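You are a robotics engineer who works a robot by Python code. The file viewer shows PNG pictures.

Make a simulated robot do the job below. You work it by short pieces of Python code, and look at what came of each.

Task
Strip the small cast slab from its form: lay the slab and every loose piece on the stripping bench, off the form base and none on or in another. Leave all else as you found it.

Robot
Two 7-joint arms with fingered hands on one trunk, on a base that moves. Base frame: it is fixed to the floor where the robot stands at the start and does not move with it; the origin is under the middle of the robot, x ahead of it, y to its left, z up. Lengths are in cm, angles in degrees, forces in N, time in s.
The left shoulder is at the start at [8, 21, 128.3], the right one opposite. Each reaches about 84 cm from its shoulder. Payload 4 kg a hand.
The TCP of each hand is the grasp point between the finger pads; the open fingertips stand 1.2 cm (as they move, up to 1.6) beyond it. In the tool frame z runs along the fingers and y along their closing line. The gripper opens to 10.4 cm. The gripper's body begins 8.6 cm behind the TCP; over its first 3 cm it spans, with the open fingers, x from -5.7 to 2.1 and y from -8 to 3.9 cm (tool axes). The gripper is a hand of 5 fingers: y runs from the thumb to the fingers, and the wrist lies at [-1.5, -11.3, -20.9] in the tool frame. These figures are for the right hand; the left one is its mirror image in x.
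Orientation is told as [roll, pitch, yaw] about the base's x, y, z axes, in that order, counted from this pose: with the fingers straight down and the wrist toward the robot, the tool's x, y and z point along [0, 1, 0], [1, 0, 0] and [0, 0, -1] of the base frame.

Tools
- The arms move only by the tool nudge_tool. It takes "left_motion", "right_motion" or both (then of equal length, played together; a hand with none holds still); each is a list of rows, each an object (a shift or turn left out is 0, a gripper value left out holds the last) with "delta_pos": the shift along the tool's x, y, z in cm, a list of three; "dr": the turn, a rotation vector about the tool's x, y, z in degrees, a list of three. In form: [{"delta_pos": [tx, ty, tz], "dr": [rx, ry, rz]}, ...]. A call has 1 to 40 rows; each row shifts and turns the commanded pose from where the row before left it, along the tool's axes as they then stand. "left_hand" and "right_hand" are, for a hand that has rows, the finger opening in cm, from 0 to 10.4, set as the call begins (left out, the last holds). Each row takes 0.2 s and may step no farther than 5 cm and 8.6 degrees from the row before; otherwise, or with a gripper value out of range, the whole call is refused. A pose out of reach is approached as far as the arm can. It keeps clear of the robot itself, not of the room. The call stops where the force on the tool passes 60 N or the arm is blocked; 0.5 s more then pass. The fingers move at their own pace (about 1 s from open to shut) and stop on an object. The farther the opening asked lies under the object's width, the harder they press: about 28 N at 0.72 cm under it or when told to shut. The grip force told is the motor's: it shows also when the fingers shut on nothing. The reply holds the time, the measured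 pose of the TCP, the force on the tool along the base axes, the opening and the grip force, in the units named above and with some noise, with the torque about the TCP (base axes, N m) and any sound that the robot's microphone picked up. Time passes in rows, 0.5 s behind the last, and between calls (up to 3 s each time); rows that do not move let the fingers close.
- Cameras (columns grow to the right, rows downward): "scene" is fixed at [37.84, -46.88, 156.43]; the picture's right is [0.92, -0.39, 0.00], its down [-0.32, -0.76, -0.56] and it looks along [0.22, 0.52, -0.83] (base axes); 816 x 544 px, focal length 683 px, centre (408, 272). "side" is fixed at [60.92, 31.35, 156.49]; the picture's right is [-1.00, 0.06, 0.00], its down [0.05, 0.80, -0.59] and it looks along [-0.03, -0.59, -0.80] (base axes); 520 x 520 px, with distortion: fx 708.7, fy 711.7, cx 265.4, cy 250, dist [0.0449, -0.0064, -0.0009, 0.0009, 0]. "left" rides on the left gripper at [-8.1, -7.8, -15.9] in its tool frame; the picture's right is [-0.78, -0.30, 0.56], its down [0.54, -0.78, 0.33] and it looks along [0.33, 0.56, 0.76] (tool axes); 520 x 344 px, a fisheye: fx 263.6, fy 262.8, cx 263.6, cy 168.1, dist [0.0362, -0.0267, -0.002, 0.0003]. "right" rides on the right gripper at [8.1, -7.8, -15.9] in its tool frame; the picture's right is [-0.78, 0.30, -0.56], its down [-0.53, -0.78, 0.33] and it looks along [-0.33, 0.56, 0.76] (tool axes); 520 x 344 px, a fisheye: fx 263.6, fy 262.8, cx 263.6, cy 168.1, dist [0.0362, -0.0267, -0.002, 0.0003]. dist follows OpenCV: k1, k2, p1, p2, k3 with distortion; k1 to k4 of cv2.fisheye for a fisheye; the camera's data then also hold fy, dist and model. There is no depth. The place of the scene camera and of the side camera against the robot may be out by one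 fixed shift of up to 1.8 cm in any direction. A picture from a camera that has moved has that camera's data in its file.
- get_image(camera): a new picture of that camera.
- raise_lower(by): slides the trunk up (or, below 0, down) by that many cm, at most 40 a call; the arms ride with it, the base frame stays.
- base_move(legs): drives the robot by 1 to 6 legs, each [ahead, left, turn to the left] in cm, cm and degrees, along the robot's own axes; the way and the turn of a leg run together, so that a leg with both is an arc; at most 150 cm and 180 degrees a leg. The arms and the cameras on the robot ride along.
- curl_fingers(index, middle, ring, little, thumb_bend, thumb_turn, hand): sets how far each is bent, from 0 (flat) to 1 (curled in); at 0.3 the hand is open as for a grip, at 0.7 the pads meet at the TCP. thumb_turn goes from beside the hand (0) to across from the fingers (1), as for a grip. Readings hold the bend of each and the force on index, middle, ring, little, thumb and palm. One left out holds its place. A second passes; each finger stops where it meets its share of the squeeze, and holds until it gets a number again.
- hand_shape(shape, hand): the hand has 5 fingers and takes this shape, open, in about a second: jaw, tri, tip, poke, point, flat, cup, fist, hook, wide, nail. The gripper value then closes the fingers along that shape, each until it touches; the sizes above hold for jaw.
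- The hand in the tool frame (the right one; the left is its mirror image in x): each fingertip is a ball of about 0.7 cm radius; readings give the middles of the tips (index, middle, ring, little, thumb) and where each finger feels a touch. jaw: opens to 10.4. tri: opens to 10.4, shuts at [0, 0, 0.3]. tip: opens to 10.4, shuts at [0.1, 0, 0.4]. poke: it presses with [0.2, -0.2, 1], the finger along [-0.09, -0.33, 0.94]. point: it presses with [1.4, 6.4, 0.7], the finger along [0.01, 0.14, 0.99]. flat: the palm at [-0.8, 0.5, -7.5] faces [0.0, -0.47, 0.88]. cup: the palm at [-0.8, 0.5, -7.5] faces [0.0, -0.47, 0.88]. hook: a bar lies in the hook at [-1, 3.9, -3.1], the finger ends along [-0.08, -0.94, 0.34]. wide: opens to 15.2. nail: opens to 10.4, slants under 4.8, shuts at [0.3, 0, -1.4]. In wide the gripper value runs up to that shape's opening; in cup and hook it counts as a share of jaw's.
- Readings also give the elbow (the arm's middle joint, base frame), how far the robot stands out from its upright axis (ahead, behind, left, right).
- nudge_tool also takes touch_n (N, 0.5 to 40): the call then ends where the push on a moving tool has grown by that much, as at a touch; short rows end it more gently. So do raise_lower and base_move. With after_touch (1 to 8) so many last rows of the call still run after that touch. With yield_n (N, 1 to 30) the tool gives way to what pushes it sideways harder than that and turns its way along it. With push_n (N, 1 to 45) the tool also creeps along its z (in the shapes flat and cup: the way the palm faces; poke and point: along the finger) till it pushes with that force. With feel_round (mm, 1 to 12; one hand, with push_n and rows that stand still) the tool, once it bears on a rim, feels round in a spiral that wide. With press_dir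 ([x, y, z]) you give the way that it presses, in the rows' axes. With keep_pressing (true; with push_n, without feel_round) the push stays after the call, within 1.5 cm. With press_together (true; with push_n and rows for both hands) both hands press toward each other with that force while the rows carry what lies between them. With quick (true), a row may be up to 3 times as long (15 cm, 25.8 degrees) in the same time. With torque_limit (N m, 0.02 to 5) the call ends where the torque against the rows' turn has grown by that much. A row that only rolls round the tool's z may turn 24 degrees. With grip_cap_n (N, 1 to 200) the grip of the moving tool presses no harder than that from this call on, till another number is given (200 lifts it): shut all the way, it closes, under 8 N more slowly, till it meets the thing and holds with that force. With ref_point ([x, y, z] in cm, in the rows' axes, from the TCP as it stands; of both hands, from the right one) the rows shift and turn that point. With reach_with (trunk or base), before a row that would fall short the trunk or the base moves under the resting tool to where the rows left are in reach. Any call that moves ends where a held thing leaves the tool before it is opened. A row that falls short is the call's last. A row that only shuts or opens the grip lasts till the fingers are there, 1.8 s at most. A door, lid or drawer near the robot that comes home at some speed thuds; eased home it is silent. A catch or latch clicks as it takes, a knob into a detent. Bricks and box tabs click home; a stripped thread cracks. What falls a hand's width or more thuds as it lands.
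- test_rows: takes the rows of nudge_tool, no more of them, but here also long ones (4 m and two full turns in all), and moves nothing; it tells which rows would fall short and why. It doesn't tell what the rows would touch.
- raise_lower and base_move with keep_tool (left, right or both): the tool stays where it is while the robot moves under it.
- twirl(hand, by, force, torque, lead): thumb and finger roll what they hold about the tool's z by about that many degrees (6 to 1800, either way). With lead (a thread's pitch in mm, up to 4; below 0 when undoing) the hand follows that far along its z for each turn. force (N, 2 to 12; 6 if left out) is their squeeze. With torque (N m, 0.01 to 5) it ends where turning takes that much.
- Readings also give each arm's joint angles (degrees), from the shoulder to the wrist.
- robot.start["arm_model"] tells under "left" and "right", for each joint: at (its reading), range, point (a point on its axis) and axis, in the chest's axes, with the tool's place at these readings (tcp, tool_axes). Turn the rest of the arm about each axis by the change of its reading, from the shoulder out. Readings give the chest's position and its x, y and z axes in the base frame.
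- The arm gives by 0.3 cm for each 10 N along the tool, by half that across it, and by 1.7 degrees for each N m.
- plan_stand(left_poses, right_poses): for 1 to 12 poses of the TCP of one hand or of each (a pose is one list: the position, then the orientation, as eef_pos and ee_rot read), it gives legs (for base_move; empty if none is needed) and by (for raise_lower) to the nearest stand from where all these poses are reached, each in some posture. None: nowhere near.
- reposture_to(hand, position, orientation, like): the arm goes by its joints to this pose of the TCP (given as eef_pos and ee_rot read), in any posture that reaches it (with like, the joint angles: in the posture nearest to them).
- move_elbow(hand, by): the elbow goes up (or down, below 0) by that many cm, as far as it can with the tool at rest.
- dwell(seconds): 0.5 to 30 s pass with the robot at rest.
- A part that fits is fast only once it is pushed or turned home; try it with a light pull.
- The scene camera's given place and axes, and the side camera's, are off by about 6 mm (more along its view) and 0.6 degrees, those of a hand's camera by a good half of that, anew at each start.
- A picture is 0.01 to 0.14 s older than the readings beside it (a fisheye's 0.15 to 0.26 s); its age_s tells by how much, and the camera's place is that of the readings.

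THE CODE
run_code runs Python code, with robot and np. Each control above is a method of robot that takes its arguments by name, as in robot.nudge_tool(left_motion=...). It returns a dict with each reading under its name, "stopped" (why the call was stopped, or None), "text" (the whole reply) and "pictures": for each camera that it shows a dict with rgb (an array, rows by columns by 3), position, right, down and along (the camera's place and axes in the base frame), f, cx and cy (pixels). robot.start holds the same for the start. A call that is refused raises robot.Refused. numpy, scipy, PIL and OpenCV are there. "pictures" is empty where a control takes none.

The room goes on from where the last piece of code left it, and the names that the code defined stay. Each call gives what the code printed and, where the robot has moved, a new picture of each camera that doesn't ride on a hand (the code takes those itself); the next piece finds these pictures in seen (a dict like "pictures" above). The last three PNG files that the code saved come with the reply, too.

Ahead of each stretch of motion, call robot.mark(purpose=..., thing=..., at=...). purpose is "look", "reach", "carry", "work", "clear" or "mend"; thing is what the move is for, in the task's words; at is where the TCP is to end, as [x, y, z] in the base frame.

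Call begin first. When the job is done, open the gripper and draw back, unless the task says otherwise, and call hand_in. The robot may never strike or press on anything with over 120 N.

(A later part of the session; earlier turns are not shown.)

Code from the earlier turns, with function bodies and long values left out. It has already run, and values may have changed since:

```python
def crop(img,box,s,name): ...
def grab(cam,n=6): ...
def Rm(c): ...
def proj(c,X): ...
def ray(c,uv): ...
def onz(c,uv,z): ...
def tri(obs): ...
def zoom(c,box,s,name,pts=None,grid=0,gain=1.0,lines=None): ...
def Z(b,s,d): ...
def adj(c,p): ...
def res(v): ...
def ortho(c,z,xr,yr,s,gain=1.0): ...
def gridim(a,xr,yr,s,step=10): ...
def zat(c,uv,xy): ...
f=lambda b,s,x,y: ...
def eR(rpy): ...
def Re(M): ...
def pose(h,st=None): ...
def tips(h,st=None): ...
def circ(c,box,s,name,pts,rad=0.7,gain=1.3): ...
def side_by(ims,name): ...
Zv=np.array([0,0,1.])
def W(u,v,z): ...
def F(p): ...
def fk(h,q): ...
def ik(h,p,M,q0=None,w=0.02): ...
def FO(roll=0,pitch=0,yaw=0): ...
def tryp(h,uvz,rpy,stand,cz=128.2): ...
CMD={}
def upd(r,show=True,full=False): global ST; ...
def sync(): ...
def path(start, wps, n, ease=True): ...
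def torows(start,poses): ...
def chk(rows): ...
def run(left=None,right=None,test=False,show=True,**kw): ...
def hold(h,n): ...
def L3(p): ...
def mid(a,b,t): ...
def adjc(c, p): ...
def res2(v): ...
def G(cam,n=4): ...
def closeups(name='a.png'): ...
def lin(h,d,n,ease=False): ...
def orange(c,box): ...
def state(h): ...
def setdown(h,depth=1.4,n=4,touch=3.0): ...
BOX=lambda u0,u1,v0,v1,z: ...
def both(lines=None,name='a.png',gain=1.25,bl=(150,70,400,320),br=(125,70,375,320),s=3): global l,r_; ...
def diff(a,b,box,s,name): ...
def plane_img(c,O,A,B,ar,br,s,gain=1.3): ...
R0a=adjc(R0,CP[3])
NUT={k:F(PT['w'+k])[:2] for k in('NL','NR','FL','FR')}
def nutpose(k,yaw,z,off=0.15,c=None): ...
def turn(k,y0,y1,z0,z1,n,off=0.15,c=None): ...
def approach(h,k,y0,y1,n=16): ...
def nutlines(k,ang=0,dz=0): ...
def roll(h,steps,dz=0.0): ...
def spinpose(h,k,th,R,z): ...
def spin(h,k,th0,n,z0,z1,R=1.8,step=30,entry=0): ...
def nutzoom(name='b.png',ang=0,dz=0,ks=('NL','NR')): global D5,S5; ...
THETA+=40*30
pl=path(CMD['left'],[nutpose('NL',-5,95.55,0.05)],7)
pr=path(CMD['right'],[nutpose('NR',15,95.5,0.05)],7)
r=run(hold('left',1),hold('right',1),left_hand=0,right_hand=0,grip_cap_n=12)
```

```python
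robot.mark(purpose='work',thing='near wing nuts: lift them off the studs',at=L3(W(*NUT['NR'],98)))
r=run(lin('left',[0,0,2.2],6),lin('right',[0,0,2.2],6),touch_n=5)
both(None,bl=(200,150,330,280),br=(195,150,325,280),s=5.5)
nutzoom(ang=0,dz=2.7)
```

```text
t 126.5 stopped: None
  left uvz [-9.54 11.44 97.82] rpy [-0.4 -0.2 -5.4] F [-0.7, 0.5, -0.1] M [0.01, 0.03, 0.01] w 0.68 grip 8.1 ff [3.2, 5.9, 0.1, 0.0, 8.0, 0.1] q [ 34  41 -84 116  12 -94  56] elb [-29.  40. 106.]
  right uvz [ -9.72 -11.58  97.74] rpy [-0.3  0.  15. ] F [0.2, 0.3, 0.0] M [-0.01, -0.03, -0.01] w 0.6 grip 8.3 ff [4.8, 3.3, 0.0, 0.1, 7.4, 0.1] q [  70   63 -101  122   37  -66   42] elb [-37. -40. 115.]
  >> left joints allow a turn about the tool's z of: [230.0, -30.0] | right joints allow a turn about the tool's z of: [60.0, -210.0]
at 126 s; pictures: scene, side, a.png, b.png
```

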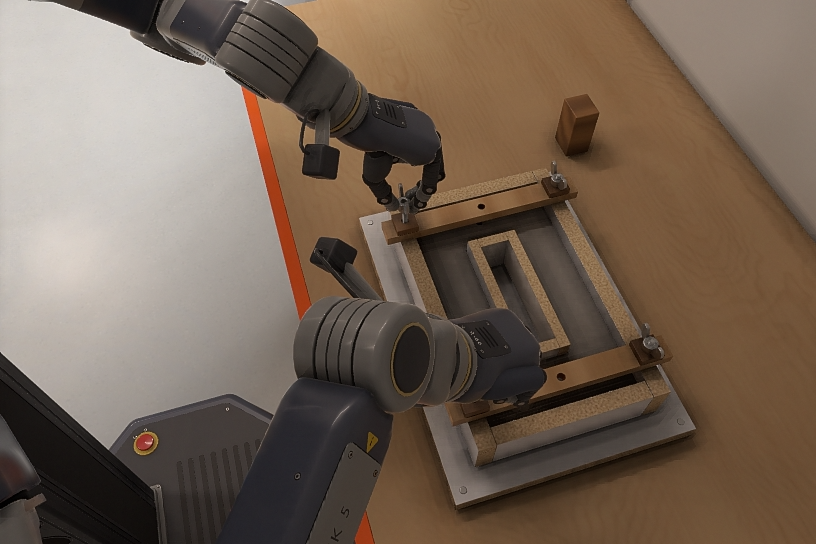

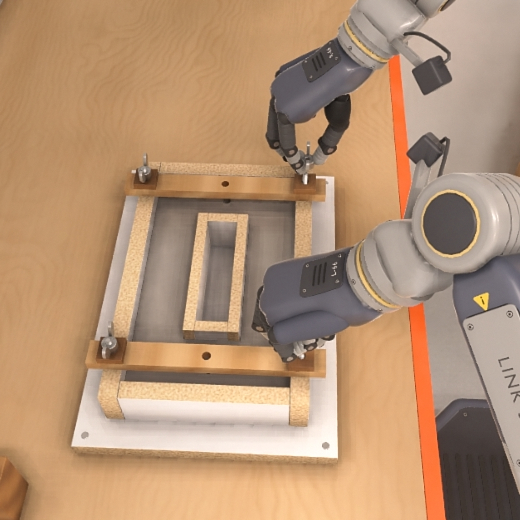

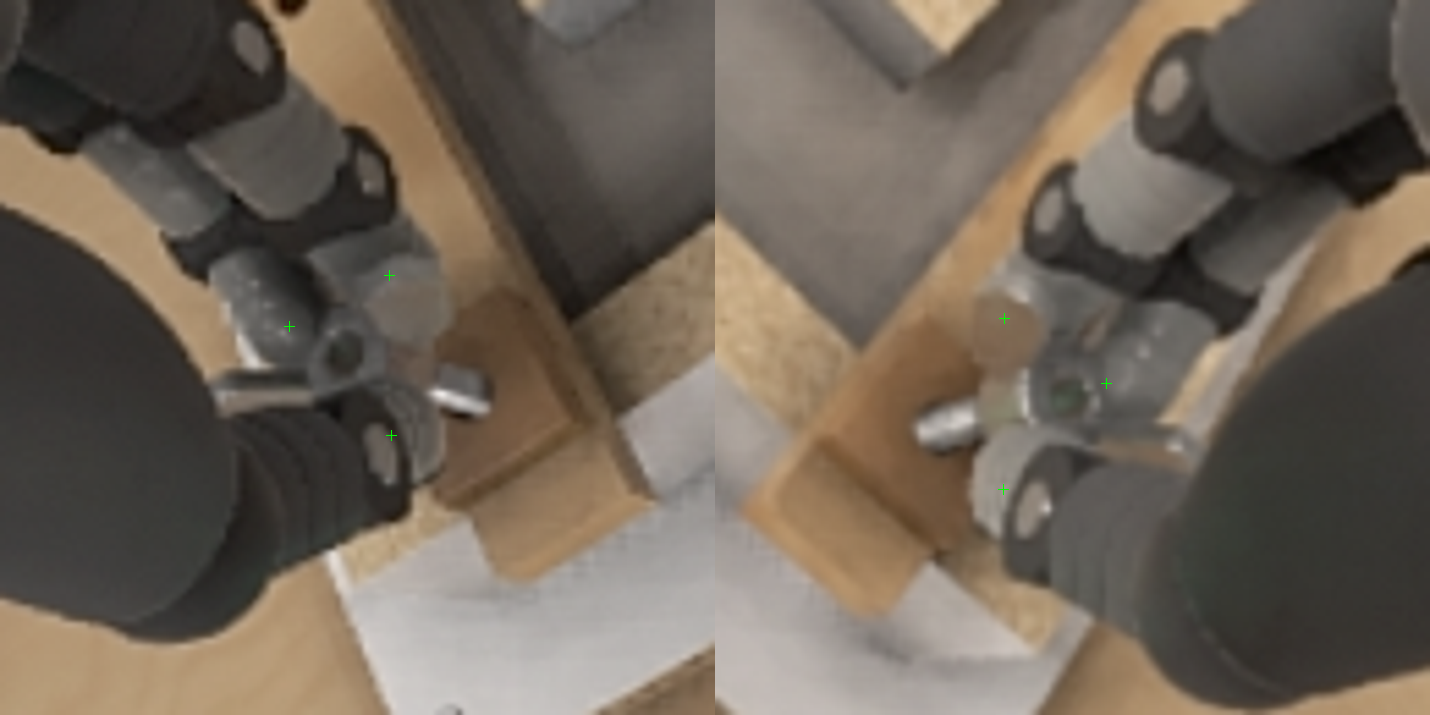

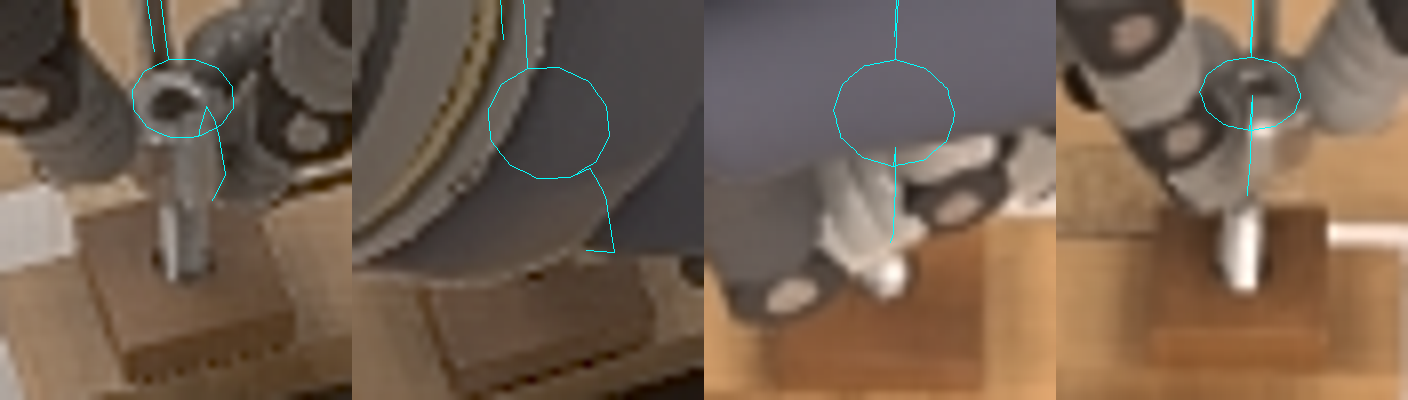

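```python
sync()
ML_,MR_=FO(0,0,-8),FO(0,0,10)
robot.mark(purpose='carry',thing='near wing nuts to the stripping bench',at=L3(W(-18,-25.5,86.3)))
pl=path(CMD['left'],[(W(-12.5,17.5,98),ML_),(W(-17.2,24.5,92.5),ML_),(W(-18,25.5,87.25),ML_)],13)
pr=path(CMD['right'],[(W(-12.5,-17.5,98),MR_),(W(-17.2,-24.5,92.5),MR_),(W(-18,-25.5,87.0),MR_)],13)
run(pl,pr,test=True)
r=run(pl,pr)
both(None,bl=(200,150,330,280),br=(195,150,325,280),s=5.5)
```

```text
{'left_motion': (np.float64(2.46), np.float64(0.73)), 'right_motion': (np.float64(2.48), np.float64(1.43))}
every row is in reach
left fingertips at the last pose, as now bent (base frame): [[48.8, 11.0, 87.1], [49.4, 12.7, 87.0], [48.5, 14.5, 94.0], [48.6, 15.8, 94.4], [46.9, 12.4, 87.1]]
right fingertips at the last pose, as now bent (base frame): [[44.1, -37.6, 86.5], [44.2, -39.4, 86.5], [43.1, -41.1, 93.5], [43.1, -42.3, 94.0], [42.0, -38.6, 86.6]]
t 129.5 stopped: None
  left uvz [-18.15  25.53  87.38] rpy [ 0.   0.1 -7.5] F [-0.3, 0.4, -0.8] M [-0.02, 0.01, 0.03] w 0.63 grip 8.3 ff [3.2, 5.8, 0.0, 0.1, 7.4, 0.0] q [  92   55 -137  123    3  -55   58] elb [-46.  53. 112.]
  right uvz [-17.95 -25.24  86.85] rpy [ 0.1  0.2 10.1] F [0.7, 0.1, -0.3] M [0.01, 0.02, 0.0] w 0.64 grip 7.9 ff [4.9, 4.0, 0.0, 0.0, 7.5, 0.0] q [ 105   71 -131  114   33  -30   29] elb [-53. -42. 120.]
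  >> left joints allow a turn about the tool's z of: [50.0, -90.0] | right joints allow a turn about the tool's z of: [110.0, -20.0]
at 130 s; pictures: scene, side, a.png
```

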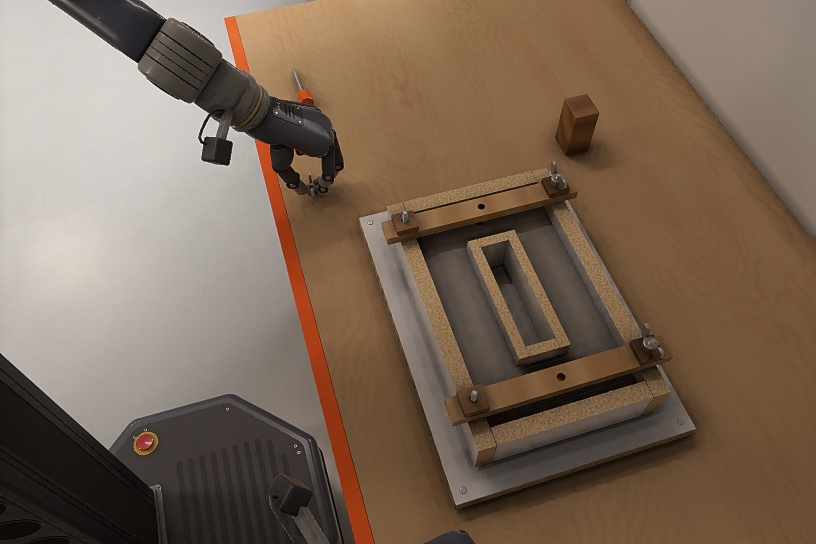

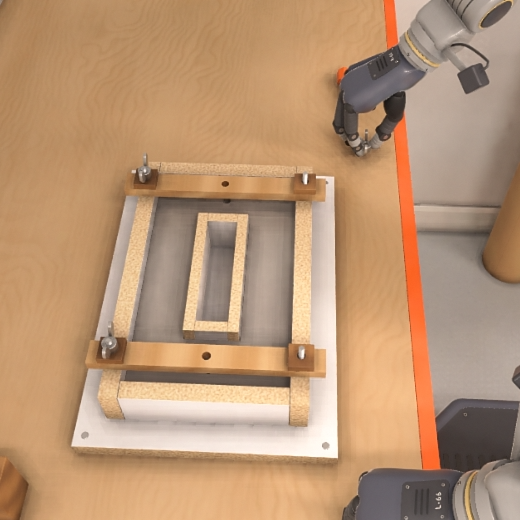

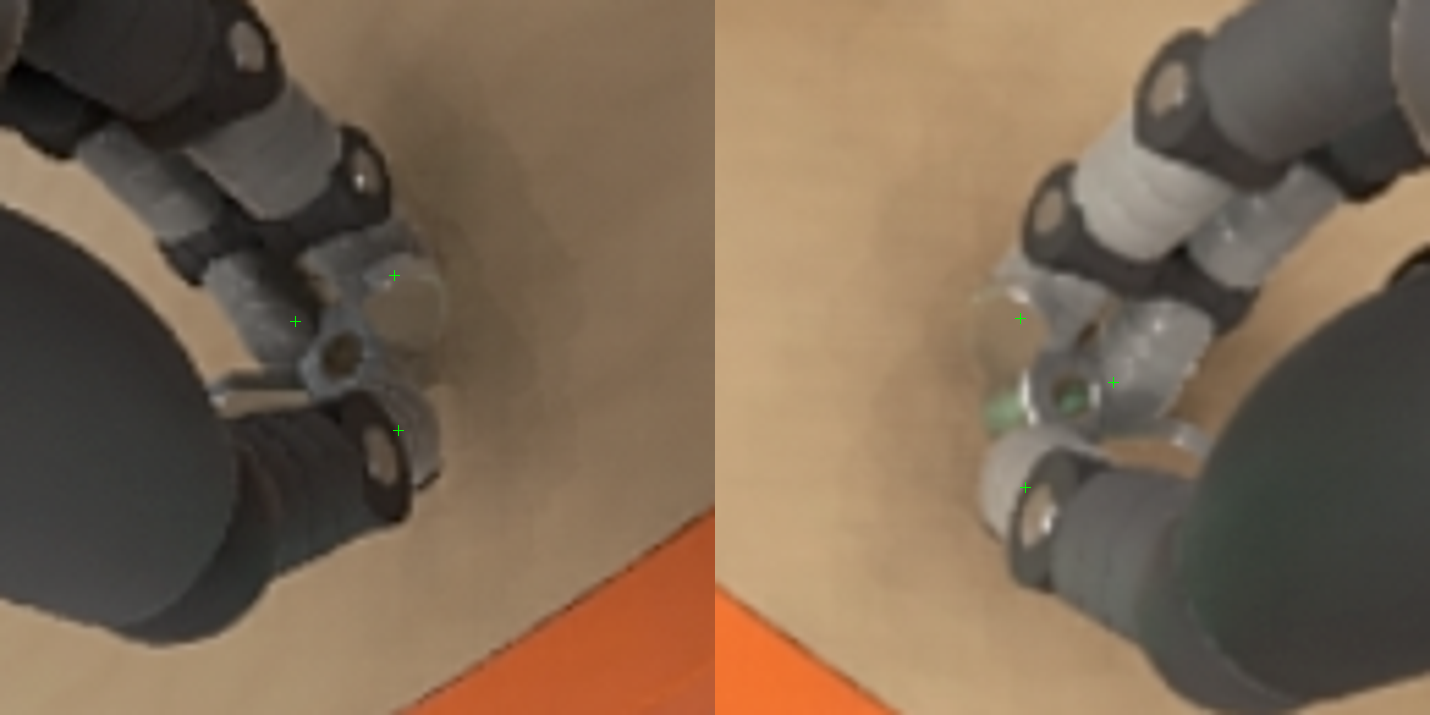

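```python
r=run(lin('left',[0,0,-0.95],4),lin('right',[0,0,-0.68],4),touch_n=3)
```

```text
t 130.8 stopped: None
  left uvz [-18.06  25.77  86.49] rpy [ 0.   0.1 -7.6] F [1.1, -0.3, -0.3] M [0.0, -0.03, -0.02] w 0.63 grip 8.5 ff [3.0, 5.8, 0.0, 0.0, 7.5, 0.1] q [  93   54 -138  122    2  -54   58] elb [-46.  52. 112.]
  right uvz [-17.91 -25.4   86.21] rpy [ 0.   0.1 10.1] F [0.2, -0.6, 0.5] M [0.01, 0.03, 0.0] w 0.6 grip 8.2 ff [5.4, 3.1, 0.0, 0.1, 7.3, 0.0] q [ 104   70 -132  113   33  -29   29] elb [-53. -42. 120.]
  >> left joints allow a turn about the tool's z of: [50.0, -90.0] | right joints allow a turn about the tool's z of: [110.0, -20.0]
at 131 s; pictures: scene, side
```

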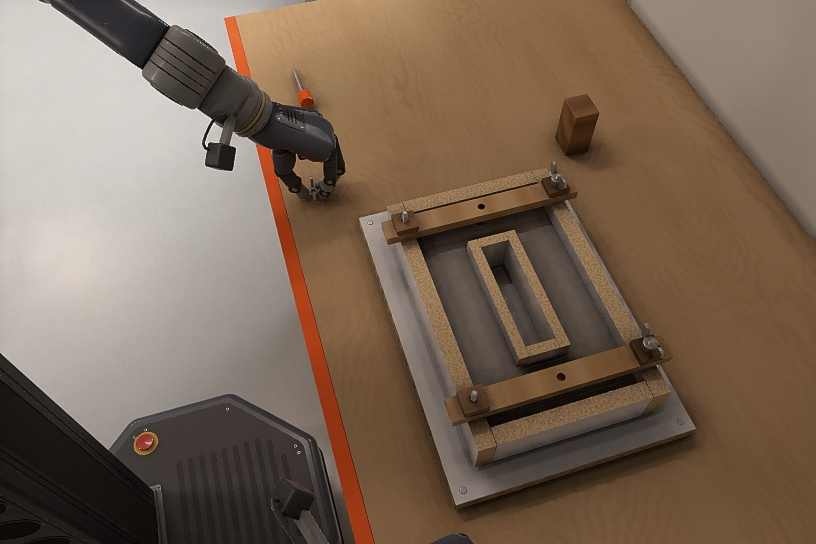

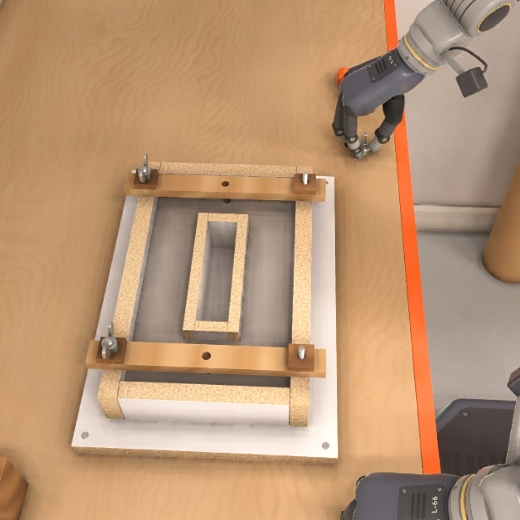

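```python
r=run(lin('left',[0,0,-0.3],2),lin('right',[0,0,-0.25],2),touch_n=3)
```

```text
t 131.9 stopped: stopped in row 2 (left hand): the force on the tool changed by as much as was asked; the commanded pose now lies on the row's line, as far along as the tool got
  left uvz [-18.09  25.67  86.22] rpy [ 0.1  0.  -7.5] F [0.7, 0.3, 1.9] M [0.0, -0.03, 0.02] w 0.61 grip 10.3 ff [4.1, 8.0, 0.1, 0.0, 9.0, 0.0] q [  93   54 -138  121    2  -54   58] elb [-47.  53. 112.]
  right uvz [-17.95 -25.41  86.19] rpy [ 0.   0.1 10.1] F [0.2, -0.2, 1.6] M [0.02, -0.02, 0.0] w 0.6 grip 10.3 ff [7.5, 4.4, 0.1, 0.0, 8.8, 0.1] q [ 105   70 -132  113   33  -29   28] elb [-53. -42. 119.]
  >> left joints allow a turn about the tool's z of: [50.0, -90.0] | right joints allow a turn about the tool's z of: [110.0, -20.0] | stopped in row 2 (left hand): the force on the tool changed by as much as was asked; the commanded pose now lies on the row's line, as far along as the tool got
at 132 s; pictures: scene, side
```

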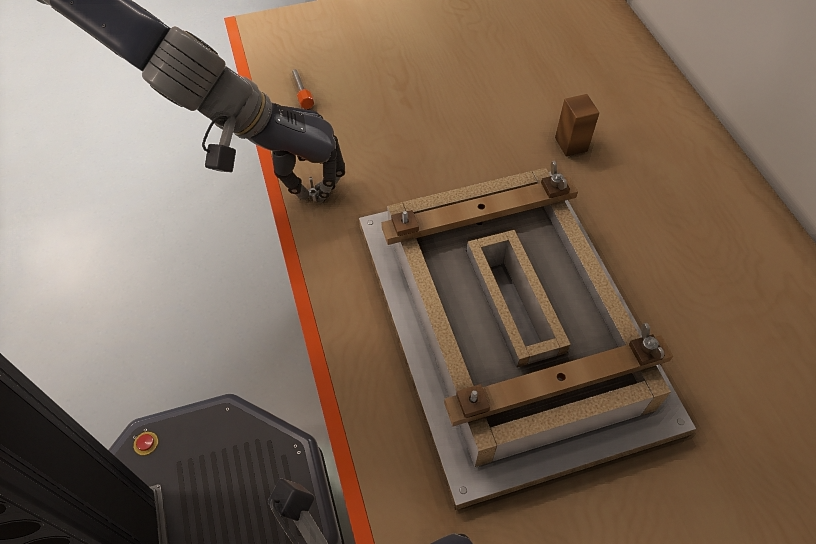

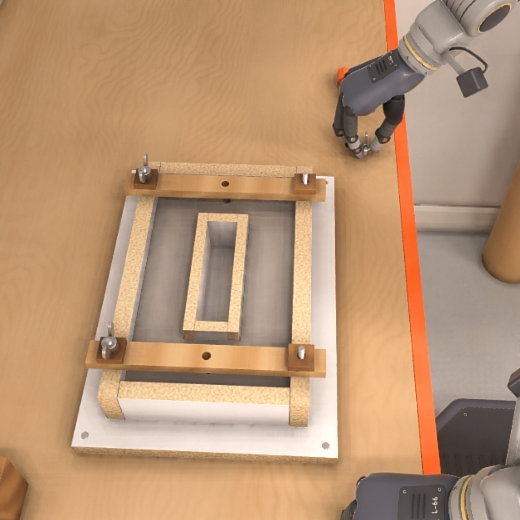

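```python
robot.mark(purpose='clear',thing='near wing nuts',at=L3(W(-18,-25.5,90)))
r=run(hold('left',1),hold('right',1),left_hand=3.8,right_hand=3.8); sync()
robot.mark(purpose='reach',thing='near washer blocks',at=L3(W(*NUT['NR'],94)))
def toblock(h,k,yaw,n=18,z=96.8):
    p0,M0=CMD[h]; M=FO(0,0,yaw); e=W(*NUT[k],z)
    q=(p0*.45+e*.55); q[2]=98
    return path(CMD[h],[(p0+Zv*5,mid(M0,M,.06)),(q,mid(M0,M,.65)),(e+Zv*1.0,mid(M0,M,.97)),(e,M)],n)
pl=toblock('left','NL',-90); pr=toblock('right','NR',90)
run(pl,pr,test=True)
r=run(pl,pr)
def blines(k,z=93.85): 
    u,v=NUT[k]; return BOX(u-1.3,u+1.3,v-1.3,v+1.3,z)
both(blines('NL')+blines('NR'),bl=(210,150,340,280),br=(185,150,315,280),s=5.5)
```

```text
t 133.6 stopped: None
  left uvz [-18.12  25.68  86.17] rpy [ 0.1  0.  -7.5] F [0.5, 0.0, 0.2] M [-0.02, 0.04, -0.02] w 3.81 grip 0.0 ff [0.0, 0.0, 0.0, 0.0, 0.1, 0.1] q [  93   54 -138  121    2  -54   58] elb [-47.  53. 112.]
  right uvz [-17.88 -25.43  86.2 ] rpy [ 0.   0.1 10.1] F [0.3, 0.9, 0.7] M [0.01, -0.06, -0.01] w 3.74 grip 0.1 ff [0.5, 0.0, 0.0, 0.0, 0.1, 0.0] q [ 104   70 -132  113   33  -29   28] elb [-53. -42. 119.]
  >> left joints allow a turn about the tool's z of: [50.0, -90.0] | right joints allow a turn about the tool's z of: [110.0, -20.0]
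{'left_motion': (np.float64(1.97), np.float64(6.26)), 'right_motion': (np.float64(1.94), np.float64(6.09))}
every row is in reach
left fingertips at the last pose, as now bent (base frame): [[54.2, -5.5, 96.5], [55.9, -5.7, 96.5], [57.9, -2.6, 102.5], [59.0, -2.6, 103.1], [55.6, -0.3, 96.6]]
right fingertips at the last pose, as now bent (base frame): [[52.6, -22.9, 96.5], [54.2, -23.1, 96.5], [55.5, -26.6, 102.5], [56.6, -26.8, 103.1], [52.8, -28.3, 96.6]]
t 138.2 stopped: None
  left uvz [-9.56 11.22 97.07] rpy [ -0.2   0.  -90.4] F [0.0, 0.2, 0.3] M [-0.01, 0.02, 0.02] w 3.81 grip 0.0 ff [0.0, 0.0, 0.1, 0.1, 0.0, 0.1] q [  39   85 -108   94  112  -44  -48] elb [-22.  48. 127.]
  right uvz [ -9.29 -11.74  96.74] rpy [-0.1 -0.3 89. ] F [0.3, 0.1, -0.5] M [0.0, 0.0, -0.04] w 3.74 grip 0.1 ff [0.0, 0.0, 0.1, 0.0, 0.0, 0.0] q [  60   83 -106   93  117  -56  -70] elb [-31. -42. 125.]
  >> left joints allow a turn about the tool's z of: [150.0, -20.0] | right joints allow a turn about the tool's z of: [30.0, -140.0]
at 138 s; pictures: scene, side, a.png
```

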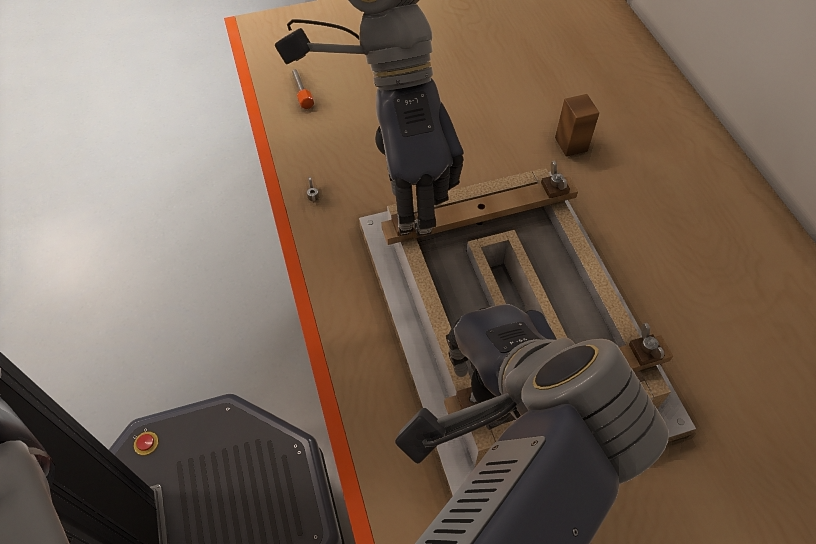

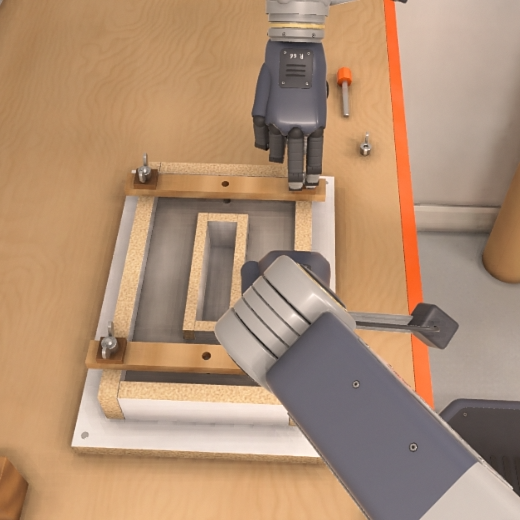

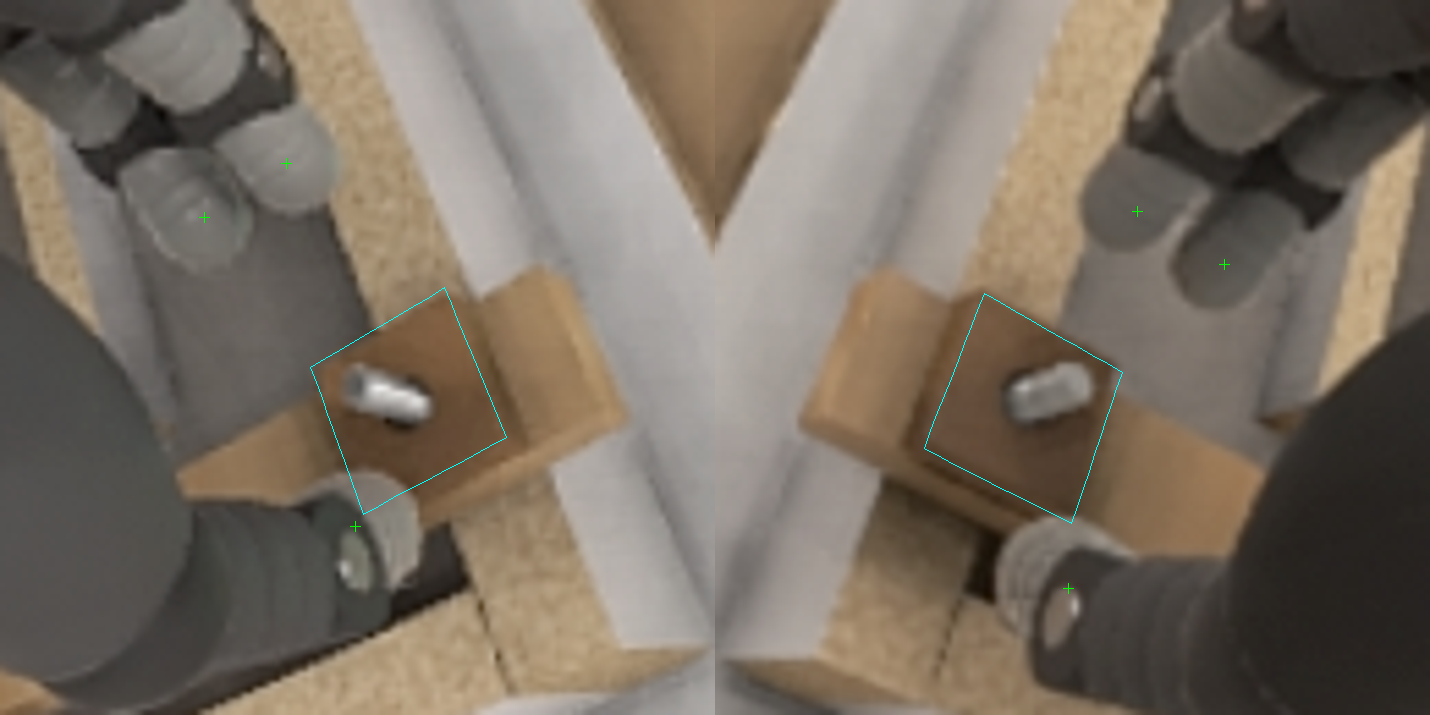

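```python
sync()
r=run(path(CMD['left'],[nutpose('NL',-90,93.9,0)],5),path(CMD['right'],[nutpose('NR',90,93.9,0)],5))
r=run(hold('left',1),hold('right',1),left_hand=0,right_hand=0,grip_cap_n=8)
for h in('left','right'): print(r[h+'_fingertips'],r.get(h+'_touch'))
both(None,bl=(210,150,340,280),br=(185,150,315,280),s=5.5)
```

```text
t 139.7 stopped: None
  left uvz [-9.39 11.5  93.87] rpy [  0.2   0.  -89.9] F [-0.5, -0.6, 0.1] M [0.03, 0.0, 0.0] w 3.81 grip 0.1 ff [0.0, 0.0, 0.0, 0.1, 0.0, 0.1] q [  39   82 -111   92  110  -41  -51] elb [-22.  48. 125.]
  right uvz [ -9.59 -11.77  93.69] rpy [ 0.1 -0.2 89.9] F [-0.3, 0.3, -0.1] M [-0.01, 0.0, 0.01] w 3.74 grip 0.1 ff [0.0, 0.0, 0.0, 0.0, 0.0, 0.1] q [  59   80 -109   90  116  -55  -73] elb [-31. -41. 124.]
  >> left joints allow a turn about the tool's z of: [150.0, -10.0] | right joints allow a turn about the tool's z of: [30.0, -140.0]
t 141.2 stopped: None
  left uvz [-9.41 11.53 93.88] rpy [  0.2   0.  -89.8] F [-0.2, -0.1, -0.1] M [-0.04, -0.02, 0.0] w 2.31 grip 7.6 ff [3.3, 3.2, 0.2, 0.1, 6.4, 0.0] q [  39   82 -111   92  110  -41  -51] elb [-22.  48. 125.]
  right uvz [ -9.56 -11.63  93.83] rpy [ 0.1 -0.3 89.9] F [0.1, 1.3, 1.5] M [0.03, 0.02, 0.03] w 2.05 grip 8.3 ff [4.4, 4.4, 0.1, 0.0, 7.0, 0.0] q [  59   80 -109   90  116  -55  -73] elb [-31. -41. 124.]
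  >> left joints allow a turn about the tool's z of: [150.0, -10.0] | right joints allow a turn about the tool's z of: [30.0, -140.0]
[[-0.83, 1.68, 0.38], [0.9, 1.6, 0.45], [2.34, -0.73, -6.0], [3.59, -0.78, -6.59], [0.05, -1.88, 0.21]] [[-0.78, 1.16, 0.37], [0.93, 1.17, 0.37], None, None, [0.0, -1.41, 0.2]]
[[0.85, 1.75, 0.39], [-0.84, 1.68, 0.37], [-2.49, -0.71, -6.08], [-3.51, -0.69, -6.58], [-0.05, -1.85, 0.18]] [[0.86, 1.28, 0.42], [-0.96, 1.27, 0.38], None, None, [0.0, -1.29, 0.36]]
at 141 s; pictures: scene, side, a.png
```

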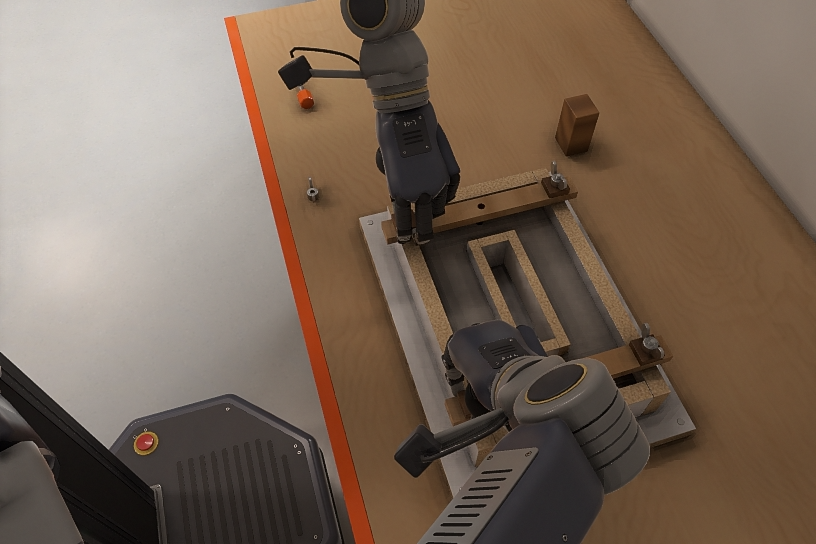

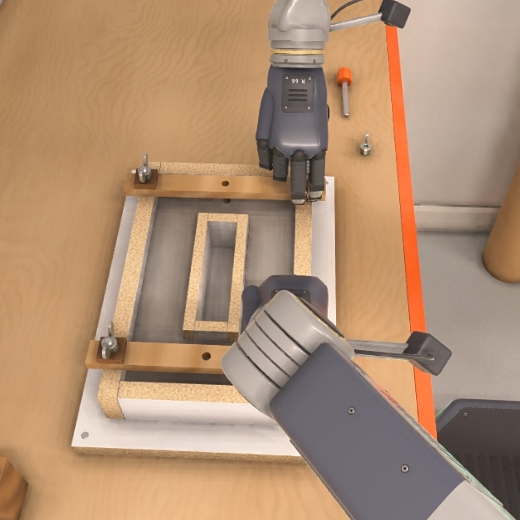

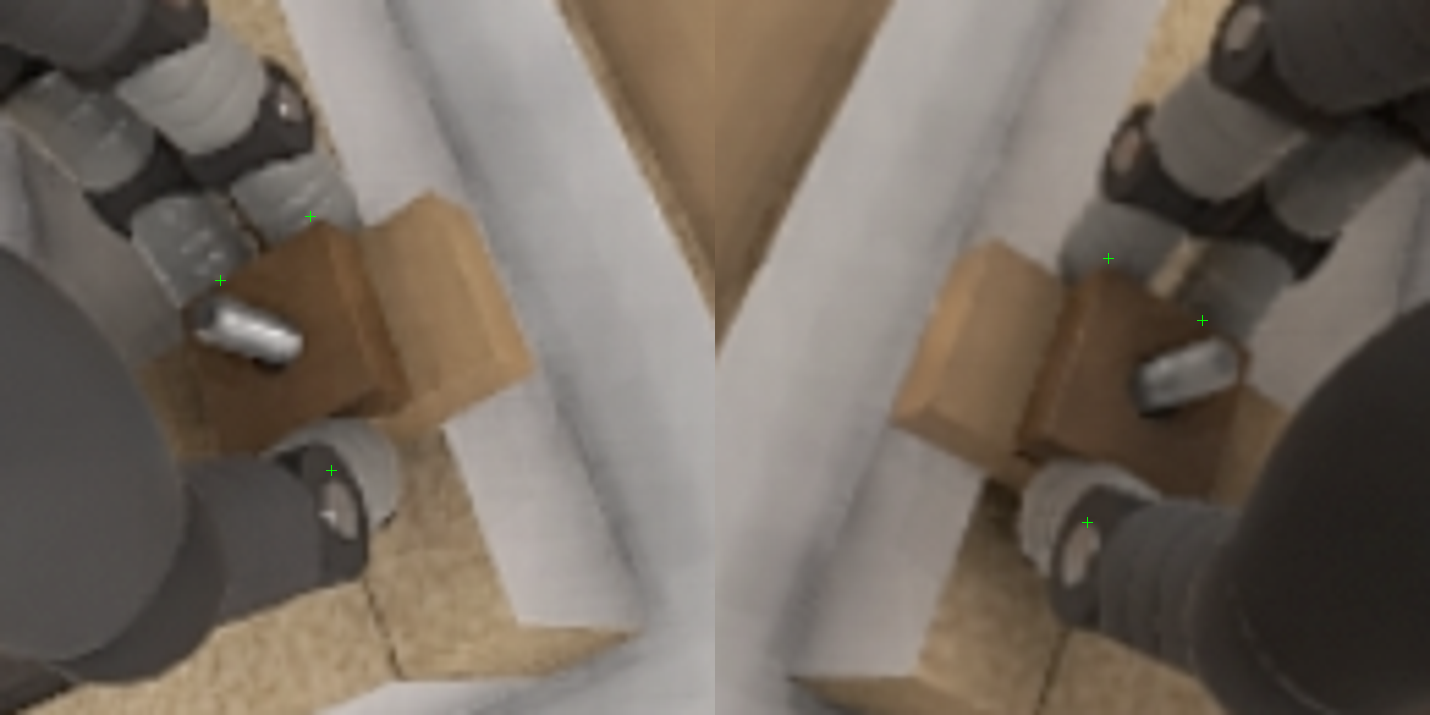

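```python
robot.mark(purpose='work',thing='near washer blocks: lift them off the studs',at=L3(W(*NUT['NR'],97)))
r=run(lin('left',[0,0,3.2],8),lin('right',[0,0,3.2],8),touch_n=5)
both(None,bl=(210,150,340,280),br=(185,150,315,280),s=5.5)
```

```text
t 143.4 stopped: None
  left uvz [-9.39 11.56 96.97] rpy [  0.2   0.  -89.8] F [0.2, 0.5, -0.4] M [0.0, -0.01, 0.01] w 2.3 grip 7.9 ff [3.4, 3.1, 0.0, 0.0, 6.6, 0.0] q [  40   85 -108   95  111  -44  -48] elb [-22.  48. 127.]
  right uvz [ -9.46 -11.67  97.15] rpy [ 0.1 -0.2 89.9] F [-0.3, 0.0, 0.6] M [0.01, 0.03, 0.0] w 2.01 grip 7.9 ff [4.2, 3.7, 0.1, 0.0, 7.9, 0.0] q [  60   83 -105   93  118  -58  -70] elb [-31. -41. 125.]
  >> left joints allow a turn about the tool's z of: [150.0, -20.0] | right joints allow a turn about the tool's z of: [30.0, -140.0]
at 143 s; pictures: scene, side, a.png
```

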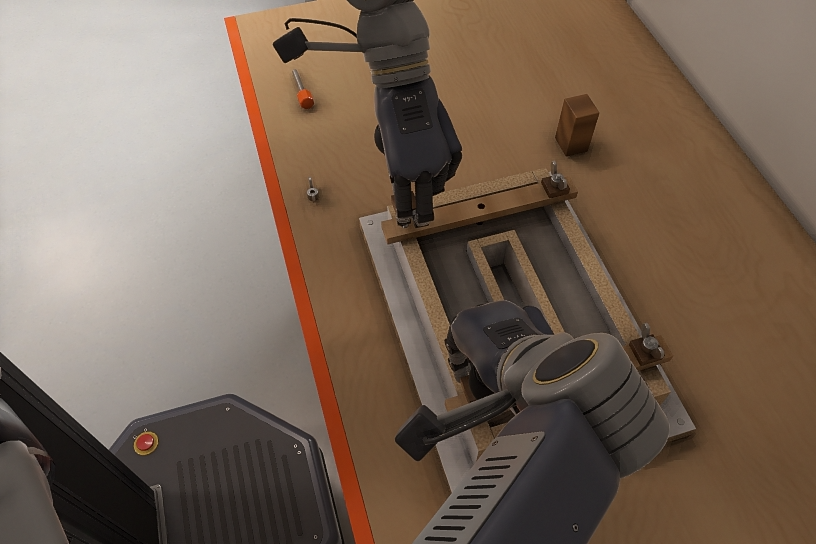

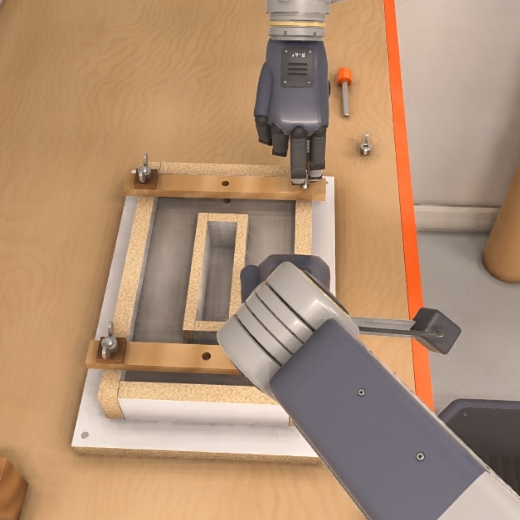

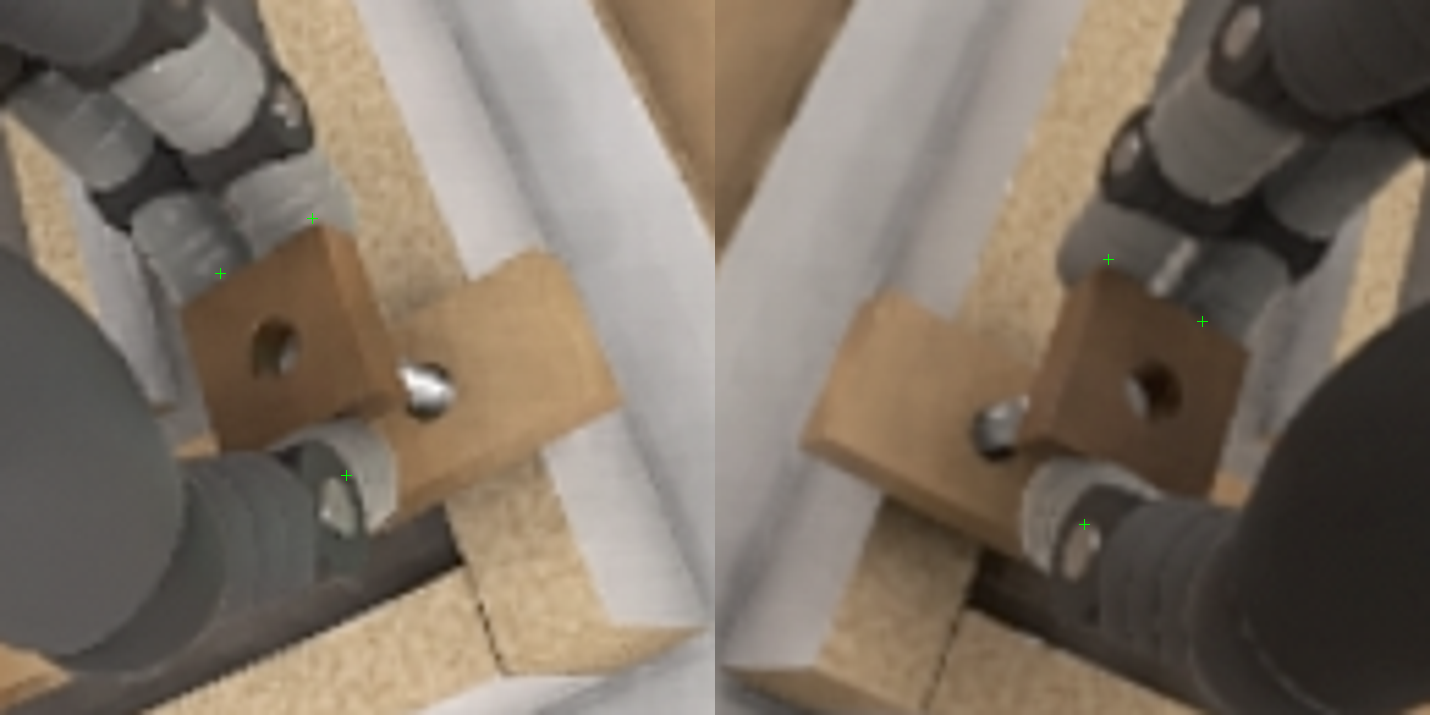

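```python
sync()
ML_,MR_=FO(0,0,-25),FO(0,0,25)
def carry(h,way,M1,n):
    p0,M0=CMD[h]; return path(CMD[h],[(W(*w[:3]),mid(M0,M1,w[3])) for w in way],n)
pl=carry('left',[(-13,15.5,97.3,.3),(-17.5,19.2,92.5,.8),(-18,19.7,86.9,1)],ML_,14)
pr=carry('right',[(-13,-15.5,97.3,.3),(-17.5,-19.2,92.5,.8),(-18,-19.7,86.9,1)],MR_,14)
run(pl,pr,test=True)
```

```text
{'left_motion': (np.float64(1.8), np.float64(5.88)), 'right_motion': (np.float64(1.8), np.float64(5.88))}
every row is in reach
left fingertips at the last pose, as now bent (base frame): [[48.7, 4.7, 86.5], [49.7, 6.1, 86.5], [48.6, 8.6, 93.5], [49.2, 9.7, 94.0], [46.1, 7.2, 86.6]]
right fingertips at the last pose, as now bent (base frame): [[45.1, -31.4, 86.4], [45.7, -33.1, 86.4], [44.1, -35.3, 93.4], [44.4, -36.4, 93.8], [42.1, -33.5, 86.5]]
at 143 s; pictures: scene, side
```

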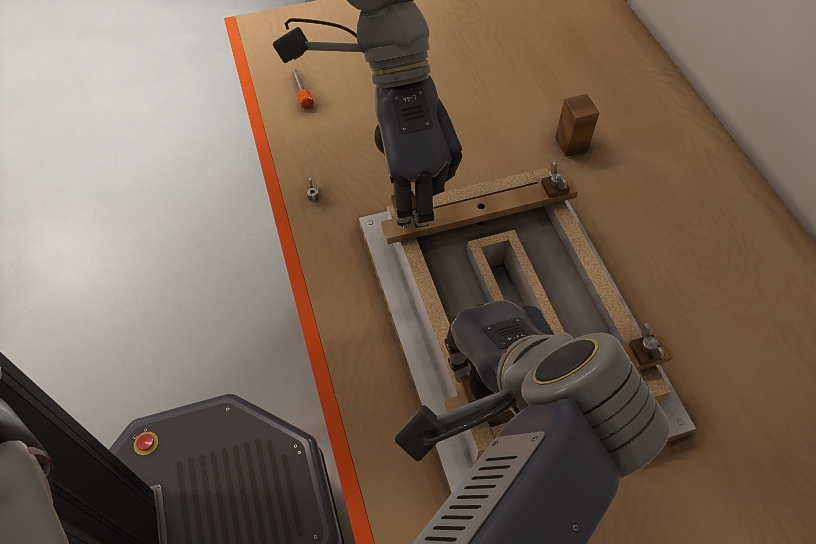

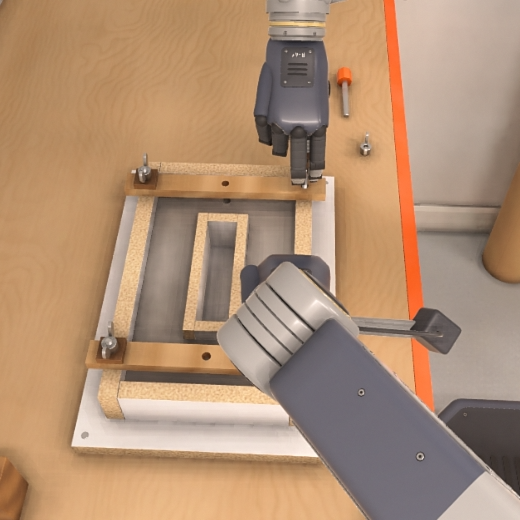

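```python
robot.mark(purpose='carry',thing='near washer blocks to the stripping bench',at=L3(W(-18,-19.7,86.2)))
r=run(pl,pr)
sync()
dl=CMD['left'][0][2]-86.1; dr=CMD['right'][0][2]-86.1
r=run(lin('left',[0,0,-dl],3),lin('right',[0,0,-dr],3),touch_n=3)
```

```text
t 146.8 stopped: None
  left uvz [-18.07  19.79  86.87] rpy [  0.    0.3 -25.3] F [-0.3, -0.2, -0.2] M [-0.01, -0.02, 0.01] w 2.29 grip 8.5 ff [3.4, 3.0, 0.0, 0.1, 6.5, 0.0] q [  78   56 -134  120    9  -50   51] elb [-40.  53. 113.]
  right uvz [-17.98 -19.73  86.89] rpy [-0.2 -0.  25. ] F [0.5, 1.1, -1.1] M [-0.03, 0.01, -0.01] w 1.9 grip 7.7 ff [3.6, 3.6, 0.0, 0.0, 7.0, 0.1] q [ 100   67 -131  116   40  -31   13] elb [-51. -42. 118.]
  >> left joints allow a turn about the tool's z of: [50.0, -160.0] | right joints allow a turn about the tool's z of: [140.0, -20.0]
t 148.2 stopped: stopped in row 3 (right hand): the force on the tool changed by as much as was asked; the commanded pose now lies on the row's line, as far along as the tool got
  left uvz [-18.13  19.75  86.09] rpy [ -0.    0.2 -25.4] F [0.6, -0.4, 0.3] M [0.0, 0.01, -0.02] w 2.38 grip 8.2 ff [4.1, 3.3, 0.0, 0.0, 6.7, 0.0] q [  78   56 -135  119    8  -50   51] elb [-40.  53. 113.]
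  right uvz [-18.02 -19.5   86.25] rpy [-0.4  0.  25.1] F [-0.7, 0.3, 1.1] M [0.01, -0.01, 0.02] w 1.83 grip 8.1 ff [3.6, 4.6, 0.1, 0.1, 7.2, 0.0] q [ 100   66 -132  115   39  -31   13] elb [-51. -42. 117.]
  >> left joints allow a turn about the tool's z of: [50.0, -160.0] | right joints allow a turn about the tool's z of: [140.0, -20.0] | stopped in row 3 (right hand): the force on the tool changed by as much as was asked; the commanded pose now lies on the row's line, as far along as the tool got
at 148 s; pictures: scene, side
```

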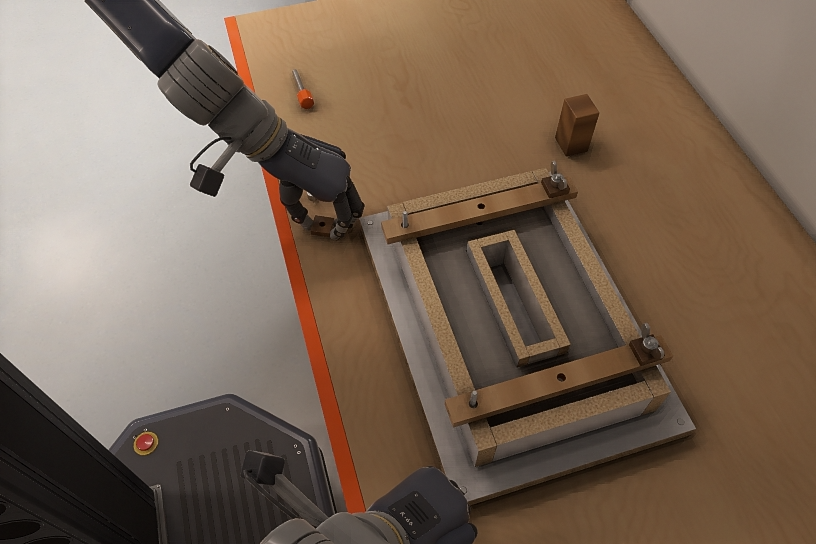

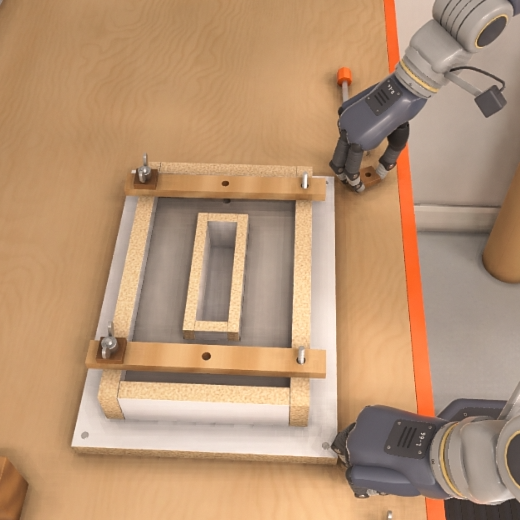

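```python
print('left leg foot',F(onz(R0a,(17,145),0)), 'right leg foot',F(onz(R0a,(240,305),0)))
def ik2(h,uvz,rpy,stand,cz,q0):
    p=np.array(uvz,float)-np.array([stand[0],stand[1],cz]); q,e=ik(h,p,eR(rpy),q0); return q,e
for stand,cz in(((-44,1),128),((-42,1),128),((-42,1),133),((-40,1),128)):
    print(stand,cz)
    for h,k,ys in(('left','FL',(-180,-150,-90,0)),('right','FR',(180,150,90,0))):
        q0=[9,72,-86,58,102,-108,-128]
        for y in ys:
            q,e=ik2(h,(*NUT[k],95.2),(0,0,y),stand,cz,q0); q0=q; print('  ',h,y,'%.2f'%e,np.round(q).astype(int))
def pl7(p,M): return [float(x) for x in np.r_[p,Re(M)]]
print(robot.plan_stand(left_poses=[pl7(*nutpose('FL',y,95.2,0)) for y in(-180,-135,-90,0)],right_poses=[pl7(*nutpose('FR',y,95.2,0)) for y in(0,90,135,179)]))
```

```text
left leg foot [-20.43  60.3    0.  ] right leg foot [-19.22 -69.88   0.  ]
(-44, 1) 128
   left -180 0.01 [  -7   78  -81    9   90 -115 -162]
   left -150 0.00 [   6   76  -82   24  104 -106 -130]
   left -90 0.00 [ 33  64 -74  64  93 -75 -67]
   left 0 0.00 [ 36  53 -82  95  24 -77  54]
   right 180 0.00 [  -3   78  -87   13   95 -114 -162]
   right 150 0.00 [   8   76  -83   25  105 -106 -132]
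   right 90 0.00 [ 35  64 -75  64  95 -76 -69]
   right 0 0.00 [ 40  52 -81  96  24 -77  51]
(-42, 1) 128
   left -180 0.00 [   1   79  -94   26  104 -112 -153]
   left -150 0.00 [  12   76  -87   35  109 -103 -125]
   left -90 0.00 [ 37  63 -77  70  93 -74 -64]
   left 0 0.00 [ 38  53 -85 100  23 -79  57]
   right 180 0.00 [   4   79  -95   28  105 -111 -154]
   right 150 0.00 [  14   76  -88   36  109 -103 -127]
   right 90 0.00 [ 39  63 -77  70  94 -75 -66]
   right 0 0.00 [ 42  51 -84 101  23 -78  53]
(-42, 1) 133
   left -180 0.00 [  -4   73  -87   16   95 -109 -159]
   left -150 0.00 [   8   70  -83   28  102 -100 -130]
   left -90 0.00 [ 35  57 -76  65  88 -72 -69]
   left 0 0.00 [ 24  22 -50  95   0 -76  29]
   right 180 0.00 [   0   73  -89   19   96 -109 -159]
   right 150 0.00 [  11   71  -84   29  103 -101 -132]
   right 90 0.00 [ 38  57 -76  65  90 -73 -72]
   right 0 0.00 [ 28  21 -51  96   1 -75  26]
(-40, 1) 128
   left -180 0.00 [   6   79  -97   37  109 -109 -147]
   left -150 0.00 [  16   76  -89   45  111 -100 -121]
   left -90 0.00 [ 40  62 -79  76  92 -73 -62]
   left 0 0.00 [ 41  53 -88 104  22 -80  59]
   right 180 0.00 [   9   80  -98   38  109 -109 -149]
   right 150 0.00 [  19   76  -90   45  111 -101 -122]
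   right 90 0.00 [ 43  63 -80  76  94 -74 -64]
   right 0 0.00 [ 45  51 -87 105  22 -80  55]
{'stopped': None, 'text': 'legs: [[22.5, 0.0, 0.0]]\nby: 0.0', 'legs': [[22.5, 0.0, 0.0]], 'by': 0.0, 'pictures': {}}
at 148 s; pictures: scene, side
```

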